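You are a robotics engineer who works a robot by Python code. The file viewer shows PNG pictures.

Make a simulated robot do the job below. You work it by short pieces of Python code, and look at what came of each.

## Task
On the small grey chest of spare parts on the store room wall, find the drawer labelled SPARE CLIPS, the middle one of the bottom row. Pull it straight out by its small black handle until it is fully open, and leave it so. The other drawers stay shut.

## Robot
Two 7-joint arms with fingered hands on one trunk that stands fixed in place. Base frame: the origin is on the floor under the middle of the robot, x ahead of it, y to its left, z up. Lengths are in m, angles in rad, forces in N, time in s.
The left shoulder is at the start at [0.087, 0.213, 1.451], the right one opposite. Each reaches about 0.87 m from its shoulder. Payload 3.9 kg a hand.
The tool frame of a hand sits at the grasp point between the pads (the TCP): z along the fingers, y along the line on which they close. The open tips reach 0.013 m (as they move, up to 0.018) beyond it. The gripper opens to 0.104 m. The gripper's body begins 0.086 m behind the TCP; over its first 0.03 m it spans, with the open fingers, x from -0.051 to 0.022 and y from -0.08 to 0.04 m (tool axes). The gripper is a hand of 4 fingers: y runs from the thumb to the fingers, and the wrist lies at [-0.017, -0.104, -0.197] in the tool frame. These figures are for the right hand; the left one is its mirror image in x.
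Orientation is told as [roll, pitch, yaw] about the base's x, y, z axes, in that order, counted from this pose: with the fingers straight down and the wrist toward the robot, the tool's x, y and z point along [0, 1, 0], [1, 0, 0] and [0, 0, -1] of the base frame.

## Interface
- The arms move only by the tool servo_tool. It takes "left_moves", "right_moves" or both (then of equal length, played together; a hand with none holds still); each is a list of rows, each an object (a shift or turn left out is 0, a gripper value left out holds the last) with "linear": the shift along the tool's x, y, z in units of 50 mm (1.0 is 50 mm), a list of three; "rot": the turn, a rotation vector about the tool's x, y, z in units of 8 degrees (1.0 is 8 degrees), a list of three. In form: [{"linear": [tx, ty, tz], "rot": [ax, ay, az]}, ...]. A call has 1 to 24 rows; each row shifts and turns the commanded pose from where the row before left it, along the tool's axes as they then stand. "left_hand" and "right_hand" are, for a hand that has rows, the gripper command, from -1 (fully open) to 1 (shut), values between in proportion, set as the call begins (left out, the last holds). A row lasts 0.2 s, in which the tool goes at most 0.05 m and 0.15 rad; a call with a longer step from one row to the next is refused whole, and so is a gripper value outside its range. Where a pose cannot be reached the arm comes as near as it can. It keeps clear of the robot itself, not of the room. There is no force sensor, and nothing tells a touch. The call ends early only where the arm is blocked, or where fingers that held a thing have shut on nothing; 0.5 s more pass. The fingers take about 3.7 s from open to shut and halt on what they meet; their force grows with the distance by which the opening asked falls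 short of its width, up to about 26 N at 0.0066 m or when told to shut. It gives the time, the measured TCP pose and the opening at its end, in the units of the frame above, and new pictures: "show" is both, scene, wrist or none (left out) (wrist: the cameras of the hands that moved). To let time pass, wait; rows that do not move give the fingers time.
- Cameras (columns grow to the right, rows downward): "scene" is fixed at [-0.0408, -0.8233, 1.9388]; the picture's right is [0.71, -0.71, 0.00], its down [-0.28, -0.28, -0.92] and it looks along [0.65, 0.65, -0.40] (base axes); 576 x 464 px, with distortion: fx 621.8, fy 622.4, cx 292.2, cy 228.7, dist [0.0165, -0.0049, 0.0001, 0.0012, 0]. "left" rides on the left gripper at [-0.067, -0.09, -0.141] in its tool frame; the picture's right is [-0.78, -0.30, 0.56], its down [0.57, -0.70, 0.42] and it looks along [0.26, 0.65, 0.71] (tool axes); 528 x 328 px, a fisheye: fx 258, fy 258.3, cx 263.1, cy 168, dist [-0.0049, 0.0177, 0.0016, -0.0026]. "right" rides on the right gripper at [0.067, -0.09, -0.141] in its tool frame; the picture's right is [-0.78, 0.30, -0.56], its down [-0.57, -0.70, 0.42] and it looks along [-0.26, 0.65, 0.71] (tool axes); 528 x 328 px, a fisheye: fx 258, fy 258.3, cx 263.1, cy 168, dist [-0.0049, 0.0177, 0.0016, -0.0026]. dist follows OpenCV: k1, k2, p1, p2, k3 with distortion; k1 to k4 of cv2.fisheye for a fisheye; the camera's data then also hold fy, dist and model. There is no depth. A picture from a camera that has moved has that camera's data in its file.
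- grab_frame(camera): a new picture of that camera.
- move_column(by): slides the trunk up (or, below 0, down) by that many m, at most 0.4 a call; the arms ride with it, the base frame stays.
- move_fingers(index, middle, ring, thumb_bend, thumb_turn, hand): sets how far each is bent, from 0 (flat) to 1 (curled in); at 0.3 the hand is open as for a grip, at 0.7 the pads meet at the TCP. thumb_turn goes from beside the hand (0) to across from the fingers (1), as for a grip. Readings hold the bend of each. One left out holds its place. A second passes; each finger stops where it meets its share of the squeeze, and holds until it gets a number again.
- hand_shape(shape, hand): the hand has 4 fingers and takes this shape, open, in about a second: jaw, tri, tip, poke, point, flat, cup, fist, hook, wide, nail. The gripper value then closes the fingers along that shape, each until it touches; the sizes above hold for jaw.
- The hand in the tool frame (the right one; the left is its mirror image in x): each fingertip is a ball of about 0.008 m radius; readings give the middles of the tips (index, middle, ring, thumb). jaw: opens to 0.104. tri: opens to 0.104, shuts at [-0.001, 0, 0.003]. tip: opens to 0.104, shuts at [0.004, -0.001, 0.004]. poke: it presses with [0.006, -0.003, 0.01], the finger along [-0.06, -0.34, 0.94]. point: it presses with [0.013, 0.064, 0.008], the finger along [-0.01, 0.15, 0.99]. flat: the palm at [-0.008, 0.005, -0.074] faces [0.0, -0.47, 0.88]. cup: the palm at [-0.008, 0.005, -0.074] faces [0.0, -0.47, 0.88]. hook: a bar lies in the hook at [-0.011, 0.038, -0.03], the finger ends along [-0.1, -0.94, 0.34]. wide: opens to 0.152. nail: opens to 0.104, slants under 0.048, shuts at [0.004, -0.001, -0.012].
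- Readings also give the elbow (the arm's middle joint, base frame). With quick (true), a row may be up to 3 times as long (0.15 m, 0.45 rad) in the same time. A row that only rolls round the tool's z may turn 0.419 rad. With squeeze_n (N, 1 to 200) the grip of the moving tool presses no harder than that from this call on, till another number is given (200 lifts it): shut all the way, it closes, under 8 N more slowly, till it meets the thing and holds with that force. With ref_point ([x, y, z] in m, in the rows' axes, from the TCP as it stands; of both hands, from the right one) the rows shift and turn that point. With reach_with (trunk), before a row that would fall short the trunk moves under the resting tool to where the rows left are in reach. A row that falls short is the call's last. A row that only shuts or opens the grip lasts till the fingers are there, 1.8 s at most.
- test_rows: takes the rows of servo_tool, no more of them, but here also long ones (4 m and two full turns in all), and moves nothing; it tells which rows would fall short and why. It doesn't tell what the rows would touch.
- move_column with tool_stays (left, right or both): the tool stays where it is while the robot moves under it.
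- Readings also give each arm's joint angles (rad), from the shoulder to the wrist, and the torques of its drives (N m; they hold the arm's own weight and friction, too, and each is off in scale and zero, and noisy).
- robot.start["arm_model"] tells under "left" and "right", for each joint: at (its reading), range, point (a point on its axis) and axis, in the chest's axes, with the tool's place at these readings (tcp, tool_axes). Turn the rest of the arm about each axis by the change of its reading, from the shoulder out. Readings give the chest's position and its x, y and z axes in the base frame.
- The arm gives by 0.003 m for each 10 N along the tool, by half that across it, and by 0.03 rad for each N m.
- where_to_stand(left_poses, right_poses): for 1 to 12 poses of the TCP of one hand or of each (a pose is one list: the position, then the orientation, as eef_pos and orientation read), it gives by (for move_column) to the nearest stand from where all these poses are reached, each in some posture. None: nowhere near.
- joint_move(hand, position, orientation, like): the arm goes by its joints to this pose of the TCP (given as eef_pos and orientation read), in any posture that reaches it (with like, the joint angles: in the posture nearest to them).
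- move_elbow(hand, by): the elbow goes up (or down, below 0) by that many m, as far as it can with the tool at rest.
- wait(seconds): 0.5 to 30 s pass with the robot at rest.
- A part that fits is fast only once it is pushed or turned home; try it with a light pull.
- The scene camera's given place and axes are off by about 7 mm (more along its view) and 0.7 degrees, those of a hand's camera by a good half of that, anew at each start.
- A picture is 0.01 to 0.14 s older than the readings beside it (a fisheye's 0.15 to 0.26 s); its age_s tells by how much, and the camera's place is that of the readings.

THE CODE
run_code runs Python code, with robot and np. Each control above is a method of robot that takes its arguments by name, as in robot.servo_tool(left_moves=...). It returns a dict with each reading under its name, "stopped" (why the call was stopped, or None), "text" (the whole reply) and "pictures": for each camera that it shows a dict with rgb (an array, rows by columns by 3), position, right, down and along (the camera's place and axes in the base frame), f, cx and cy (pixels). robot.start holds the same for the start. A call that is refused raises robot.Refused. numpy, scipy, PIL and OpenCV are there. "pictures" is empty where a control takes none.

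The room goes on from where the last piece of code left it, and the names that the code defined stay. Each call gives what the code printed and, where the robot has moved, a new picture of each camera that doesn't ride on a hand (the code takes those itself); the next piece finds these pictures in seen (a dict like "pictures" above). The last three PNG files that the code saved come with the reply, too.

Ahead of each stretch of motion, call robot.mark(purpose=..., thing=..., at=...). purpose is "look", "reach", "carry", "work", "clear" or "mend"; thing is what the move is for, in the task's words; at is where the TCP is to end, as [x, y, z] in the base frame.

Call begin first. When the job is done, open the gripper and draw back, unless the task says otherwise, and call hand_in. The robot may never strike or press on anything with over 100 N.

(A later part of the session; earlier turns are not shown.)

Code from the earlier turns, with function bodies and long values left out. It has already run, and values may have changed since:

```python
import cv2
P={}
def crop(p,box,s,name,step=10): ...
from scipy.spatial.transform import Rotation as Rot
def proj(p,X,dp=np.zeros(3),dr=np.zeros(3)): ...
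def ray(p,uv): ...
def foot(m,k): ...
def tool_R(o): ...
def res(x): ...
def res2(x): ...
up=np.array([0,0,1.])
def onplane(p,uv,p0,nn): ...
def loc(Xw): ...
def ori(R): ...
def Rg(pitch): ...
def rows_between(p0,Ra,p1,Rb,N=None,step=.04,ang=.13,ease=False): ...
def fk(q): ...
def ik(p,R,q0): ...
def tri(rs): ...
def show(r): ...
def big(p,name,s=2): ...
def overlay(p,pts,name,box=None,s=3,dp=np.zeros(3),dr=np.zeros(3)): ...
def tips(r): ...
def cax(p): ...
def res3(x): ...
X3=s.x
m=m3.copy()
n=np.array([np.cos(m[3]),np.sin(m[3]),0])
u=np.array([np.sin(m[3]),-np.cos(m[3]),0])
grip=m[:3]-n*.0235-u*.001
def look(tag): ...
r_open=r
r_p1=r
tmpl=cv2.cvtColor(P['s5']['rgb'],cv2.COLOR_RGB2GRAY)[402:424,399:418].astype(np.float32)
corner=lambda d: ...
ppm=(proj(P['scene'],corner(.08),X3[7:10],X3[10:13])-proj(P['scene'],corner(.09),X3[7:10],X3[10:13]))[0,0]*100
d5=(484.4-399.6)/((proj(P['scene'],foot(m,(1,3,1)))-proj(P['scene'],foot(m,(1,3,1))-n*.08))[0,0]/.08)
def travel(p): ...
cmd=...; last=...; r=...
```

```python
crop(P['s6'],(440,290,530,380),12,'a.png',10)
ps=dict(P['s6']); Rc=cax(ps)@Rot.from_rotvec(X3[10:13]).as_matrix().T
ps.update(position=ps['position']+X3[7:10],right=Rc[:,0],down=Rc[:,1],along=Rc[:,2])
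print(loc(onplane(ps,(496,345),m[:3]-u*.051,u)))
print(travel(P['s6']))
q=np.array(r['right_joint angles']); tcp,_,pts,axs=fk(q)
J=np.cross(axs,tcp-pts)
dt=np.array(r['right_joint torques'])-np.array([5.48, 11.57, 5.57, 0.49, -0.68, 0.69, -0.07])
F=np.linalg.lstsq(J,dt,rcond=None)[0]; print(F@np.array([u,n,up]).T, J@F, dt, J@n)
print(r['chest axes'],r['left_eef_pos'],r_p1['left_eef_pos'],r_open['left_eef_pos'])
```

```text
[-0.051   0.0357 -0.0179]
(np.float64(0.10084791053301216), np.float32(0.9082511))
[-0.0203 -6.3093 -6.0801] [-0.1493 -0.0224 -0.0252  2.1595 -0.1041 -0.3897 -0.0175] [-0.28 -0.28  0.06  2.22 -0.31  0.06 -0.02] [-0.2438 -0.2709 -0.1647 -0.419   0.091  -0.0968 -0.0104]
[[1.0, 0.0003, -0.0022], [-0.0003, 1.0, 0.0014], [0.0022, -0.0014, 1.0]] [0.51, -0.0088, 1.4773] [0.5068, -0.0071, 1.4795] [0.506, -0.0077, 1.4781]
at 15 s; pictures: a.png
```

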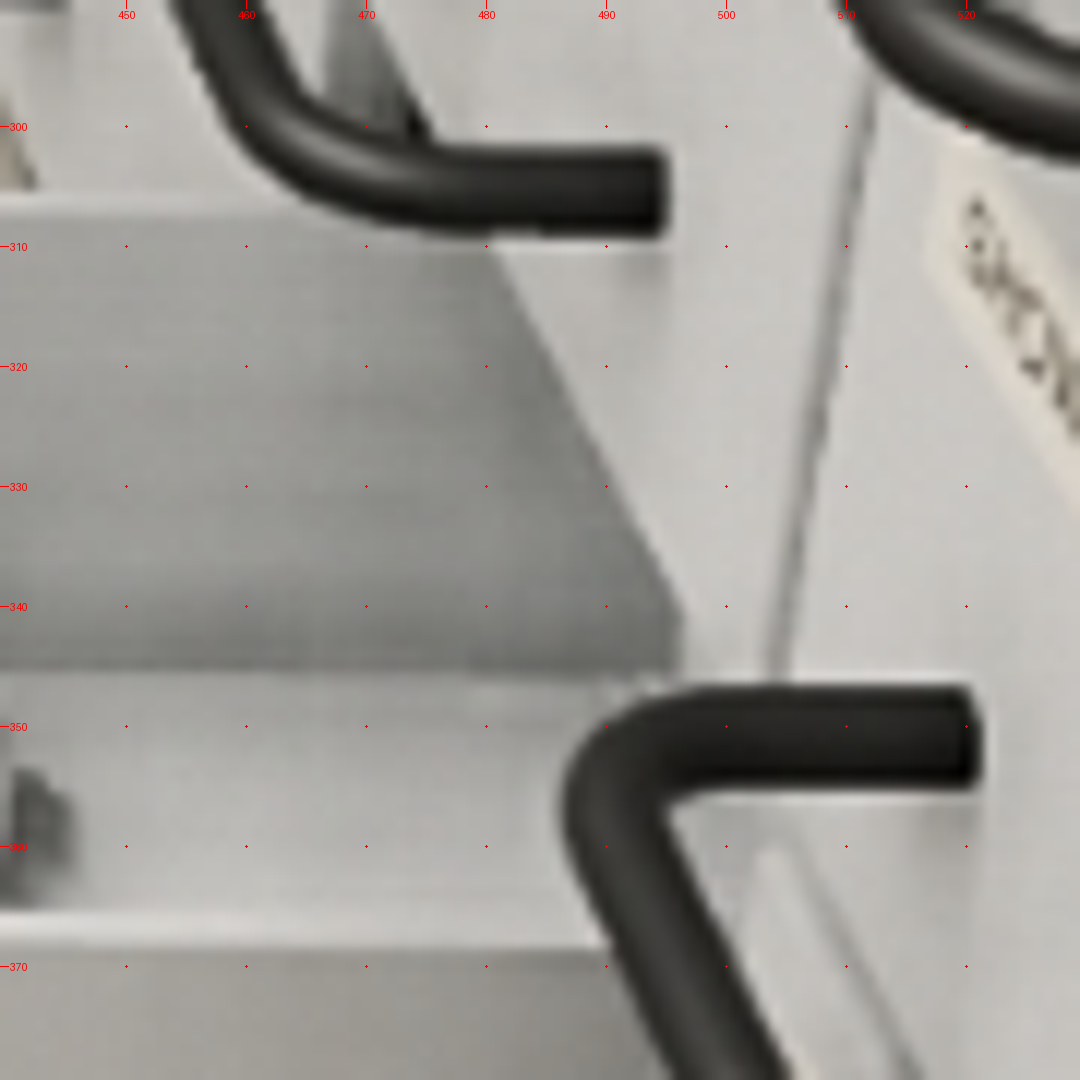

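```python
back=[{'linear':[0,0,-d/.05]} for d in [.012,.022,.022,.014]]
print(robot.test_rows(right_moves=back)['text'])
robot.mark(purpose='clear',thing='handle of the SPARE CLIPS drawer',at=list(map(float,grip-n*.17)))
r=robot.servo_tool(right_moves=[{'linear':[0,0,0]}],right_hand=0.2,show='scene'); show(r); print(travel(r['pictures']['scene']))
if r['right_gripper_width']>.02:
    r=robot.servo_tool(right_moves=back,right_hand=-0.6); show(r)
look('7'); print(travel(P['s7'])); big(P['r7'],'c.png')
```

```text
every row is in reach
right fingertips at the last pose, as now bent (base frame): [[0.316, -0.449, 1.584], [0.3, -0.459, 1.58], [0.24, -0.426, 1.574], [0.308, -0.451, 1.575]]
stopped None t 16.5
right_eef_pos [0.3564, -0.4991, 1.5766]
right_orientation [1.664, -1.566, -2.444]
right_gripper_width 0.0417
right_bend [0.54, 0.54, 0.95, 0.54, 1.0]
right_fingertips [[0.0085, 0.0293, 0.0046], [-0.0108, 0.0284, 0.004], [-0.0299, -0.0074, -0.0536], [0.0001, -0.0296, 0.003]]
right_joint angles [0.503, 1.211, 0.649, 2.251, 0.017, -1.22, 0.531]
right_joint torques [4.27, 9.81, 3.51, 0.2, -0.21, 0.49, 0.02]
right_elbow [0.1753, -0.492, 1.146]
chest position [-0.0006, -0.0008, 1.2007]
loc(u,n,z) [ 0.0001 -0.1231 -0.0019]
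(np.float64(0.10084586109718034), np.float32(0.907374))
stopped None t 17.7
right_eef_pos [0.3065, -0.4489, 1.5769]
right_orientation [1.834, -1.566, -2.613]
right_gripper_width 0.0834
right_bend [0.38, 0.38, 0.95, 0.38, 0.99]
right_fingertips [[0.0108, 0.0486, 0.0051], [-0.0106, 0.0487, 0.0037], [-0.0299, -0.0074, -0.0536], [-0.0005, -0.0497, 0.003]]
right_joint angles [0.55, 1.286, 0.679, 2.403, 0.096, -1.44, 0.522]
right_joint torques [3.95, 9.36, 2.69, -1.09, -0.04, 0.47, 0.02]
right_elbow [0.1761, -0.4932, 1.1731]
chest position [-0.0006, -0.0007, 1.2007]
loc(u,n,z) [-0.0001 -0.1939 -0.0016]
(np.float64(0.10084941417843363), np.float32(0.908855))
at 18 s; pictures: scene, a.png, b.png, c.png
```

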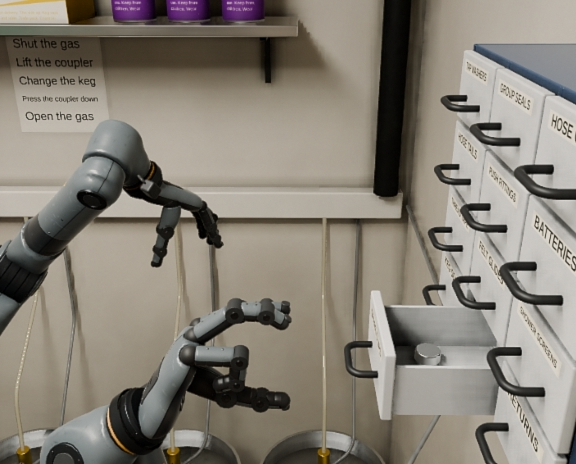

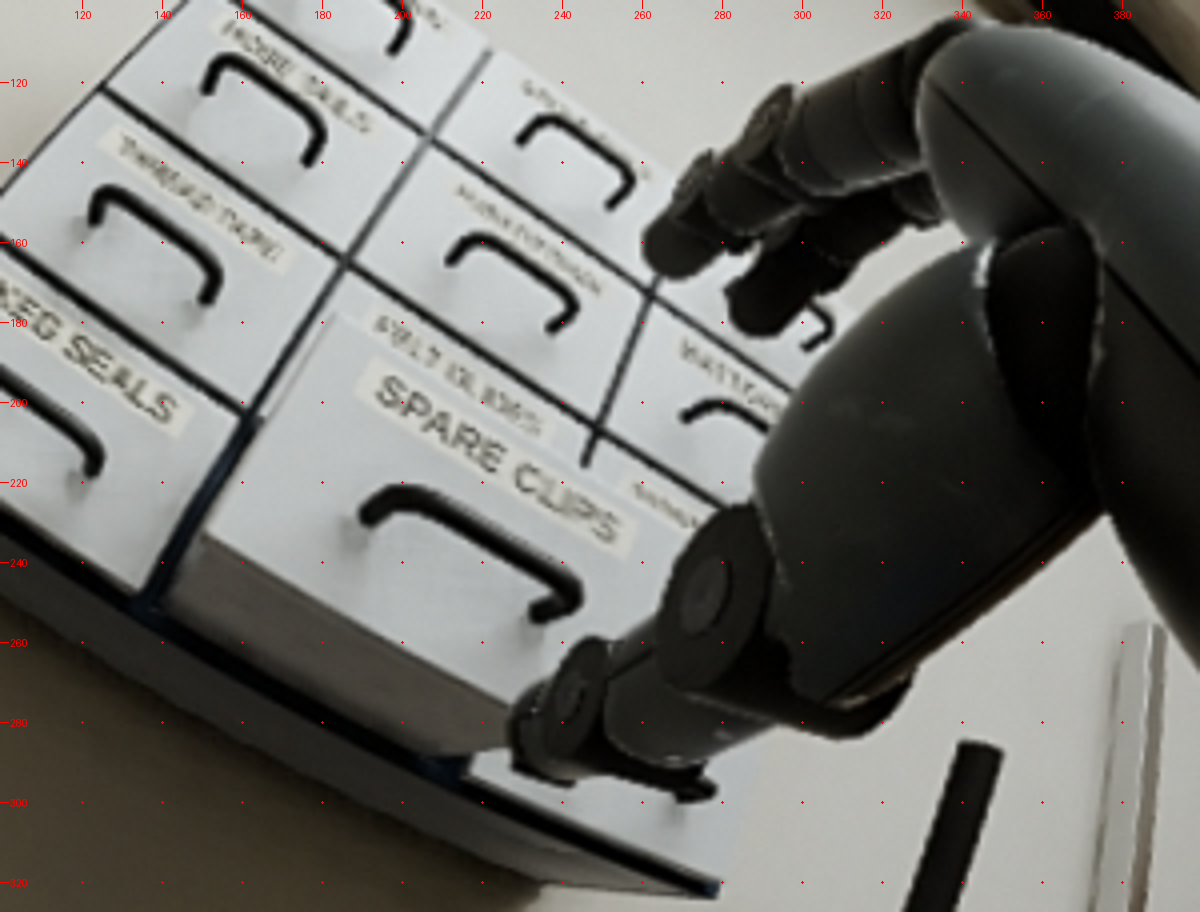

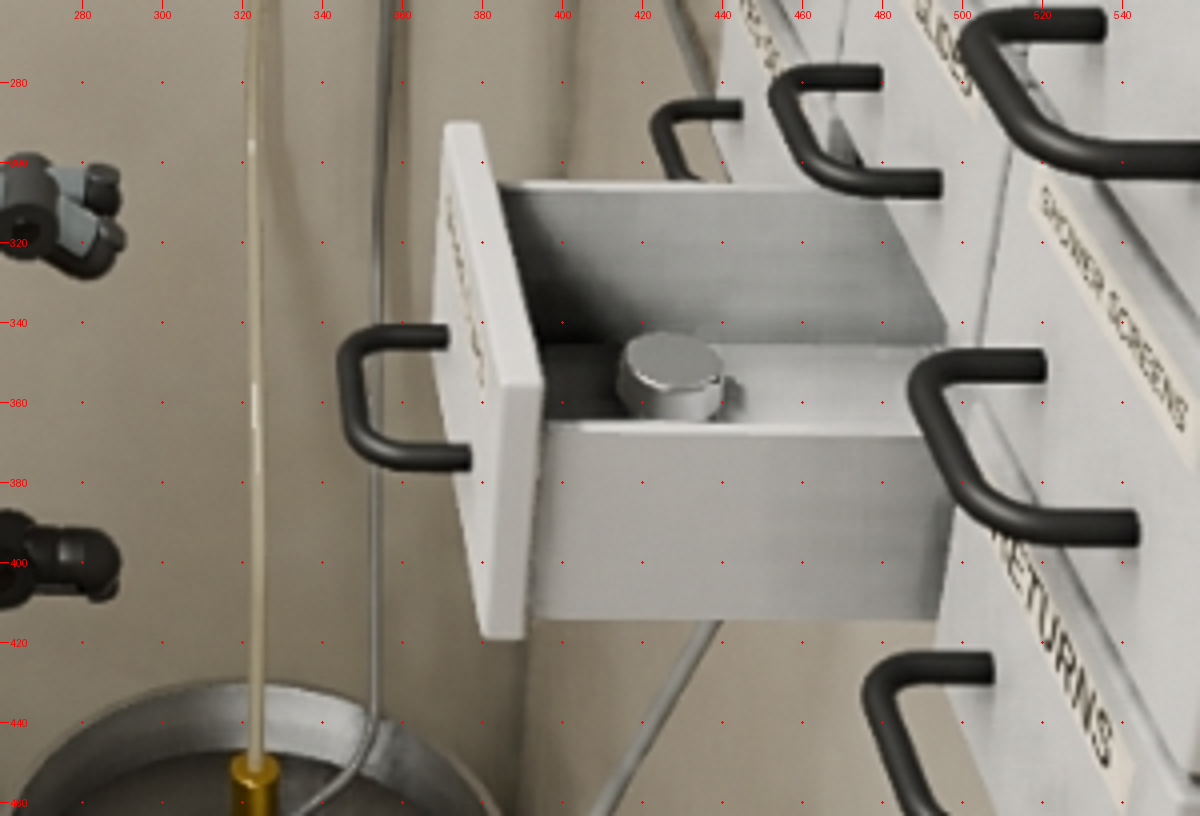

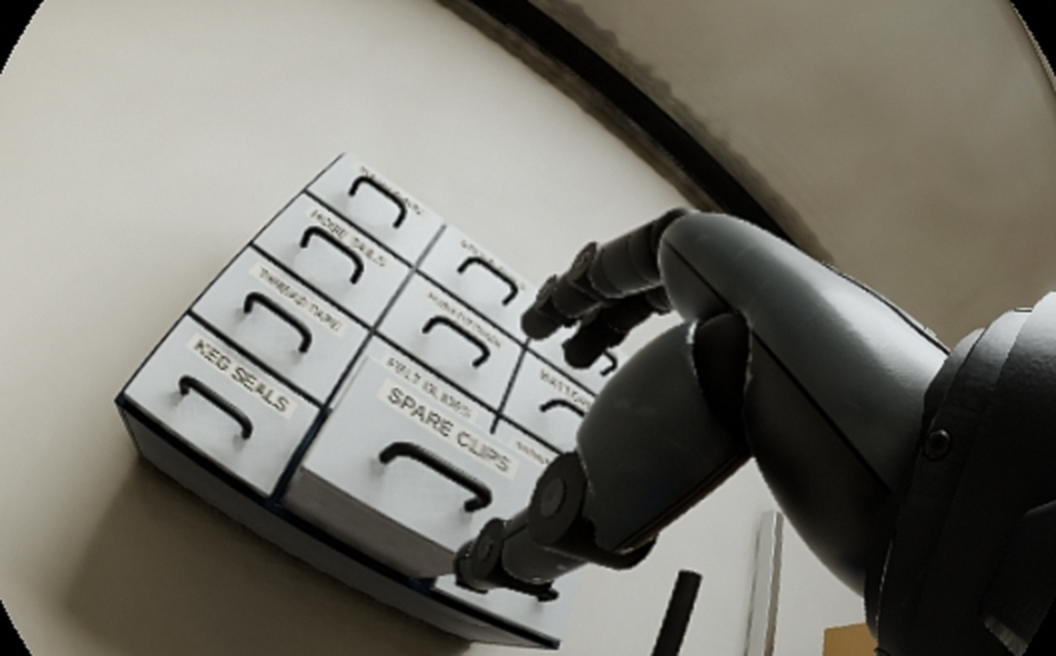

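Request:
hand_in()

```text
Handed in.
```

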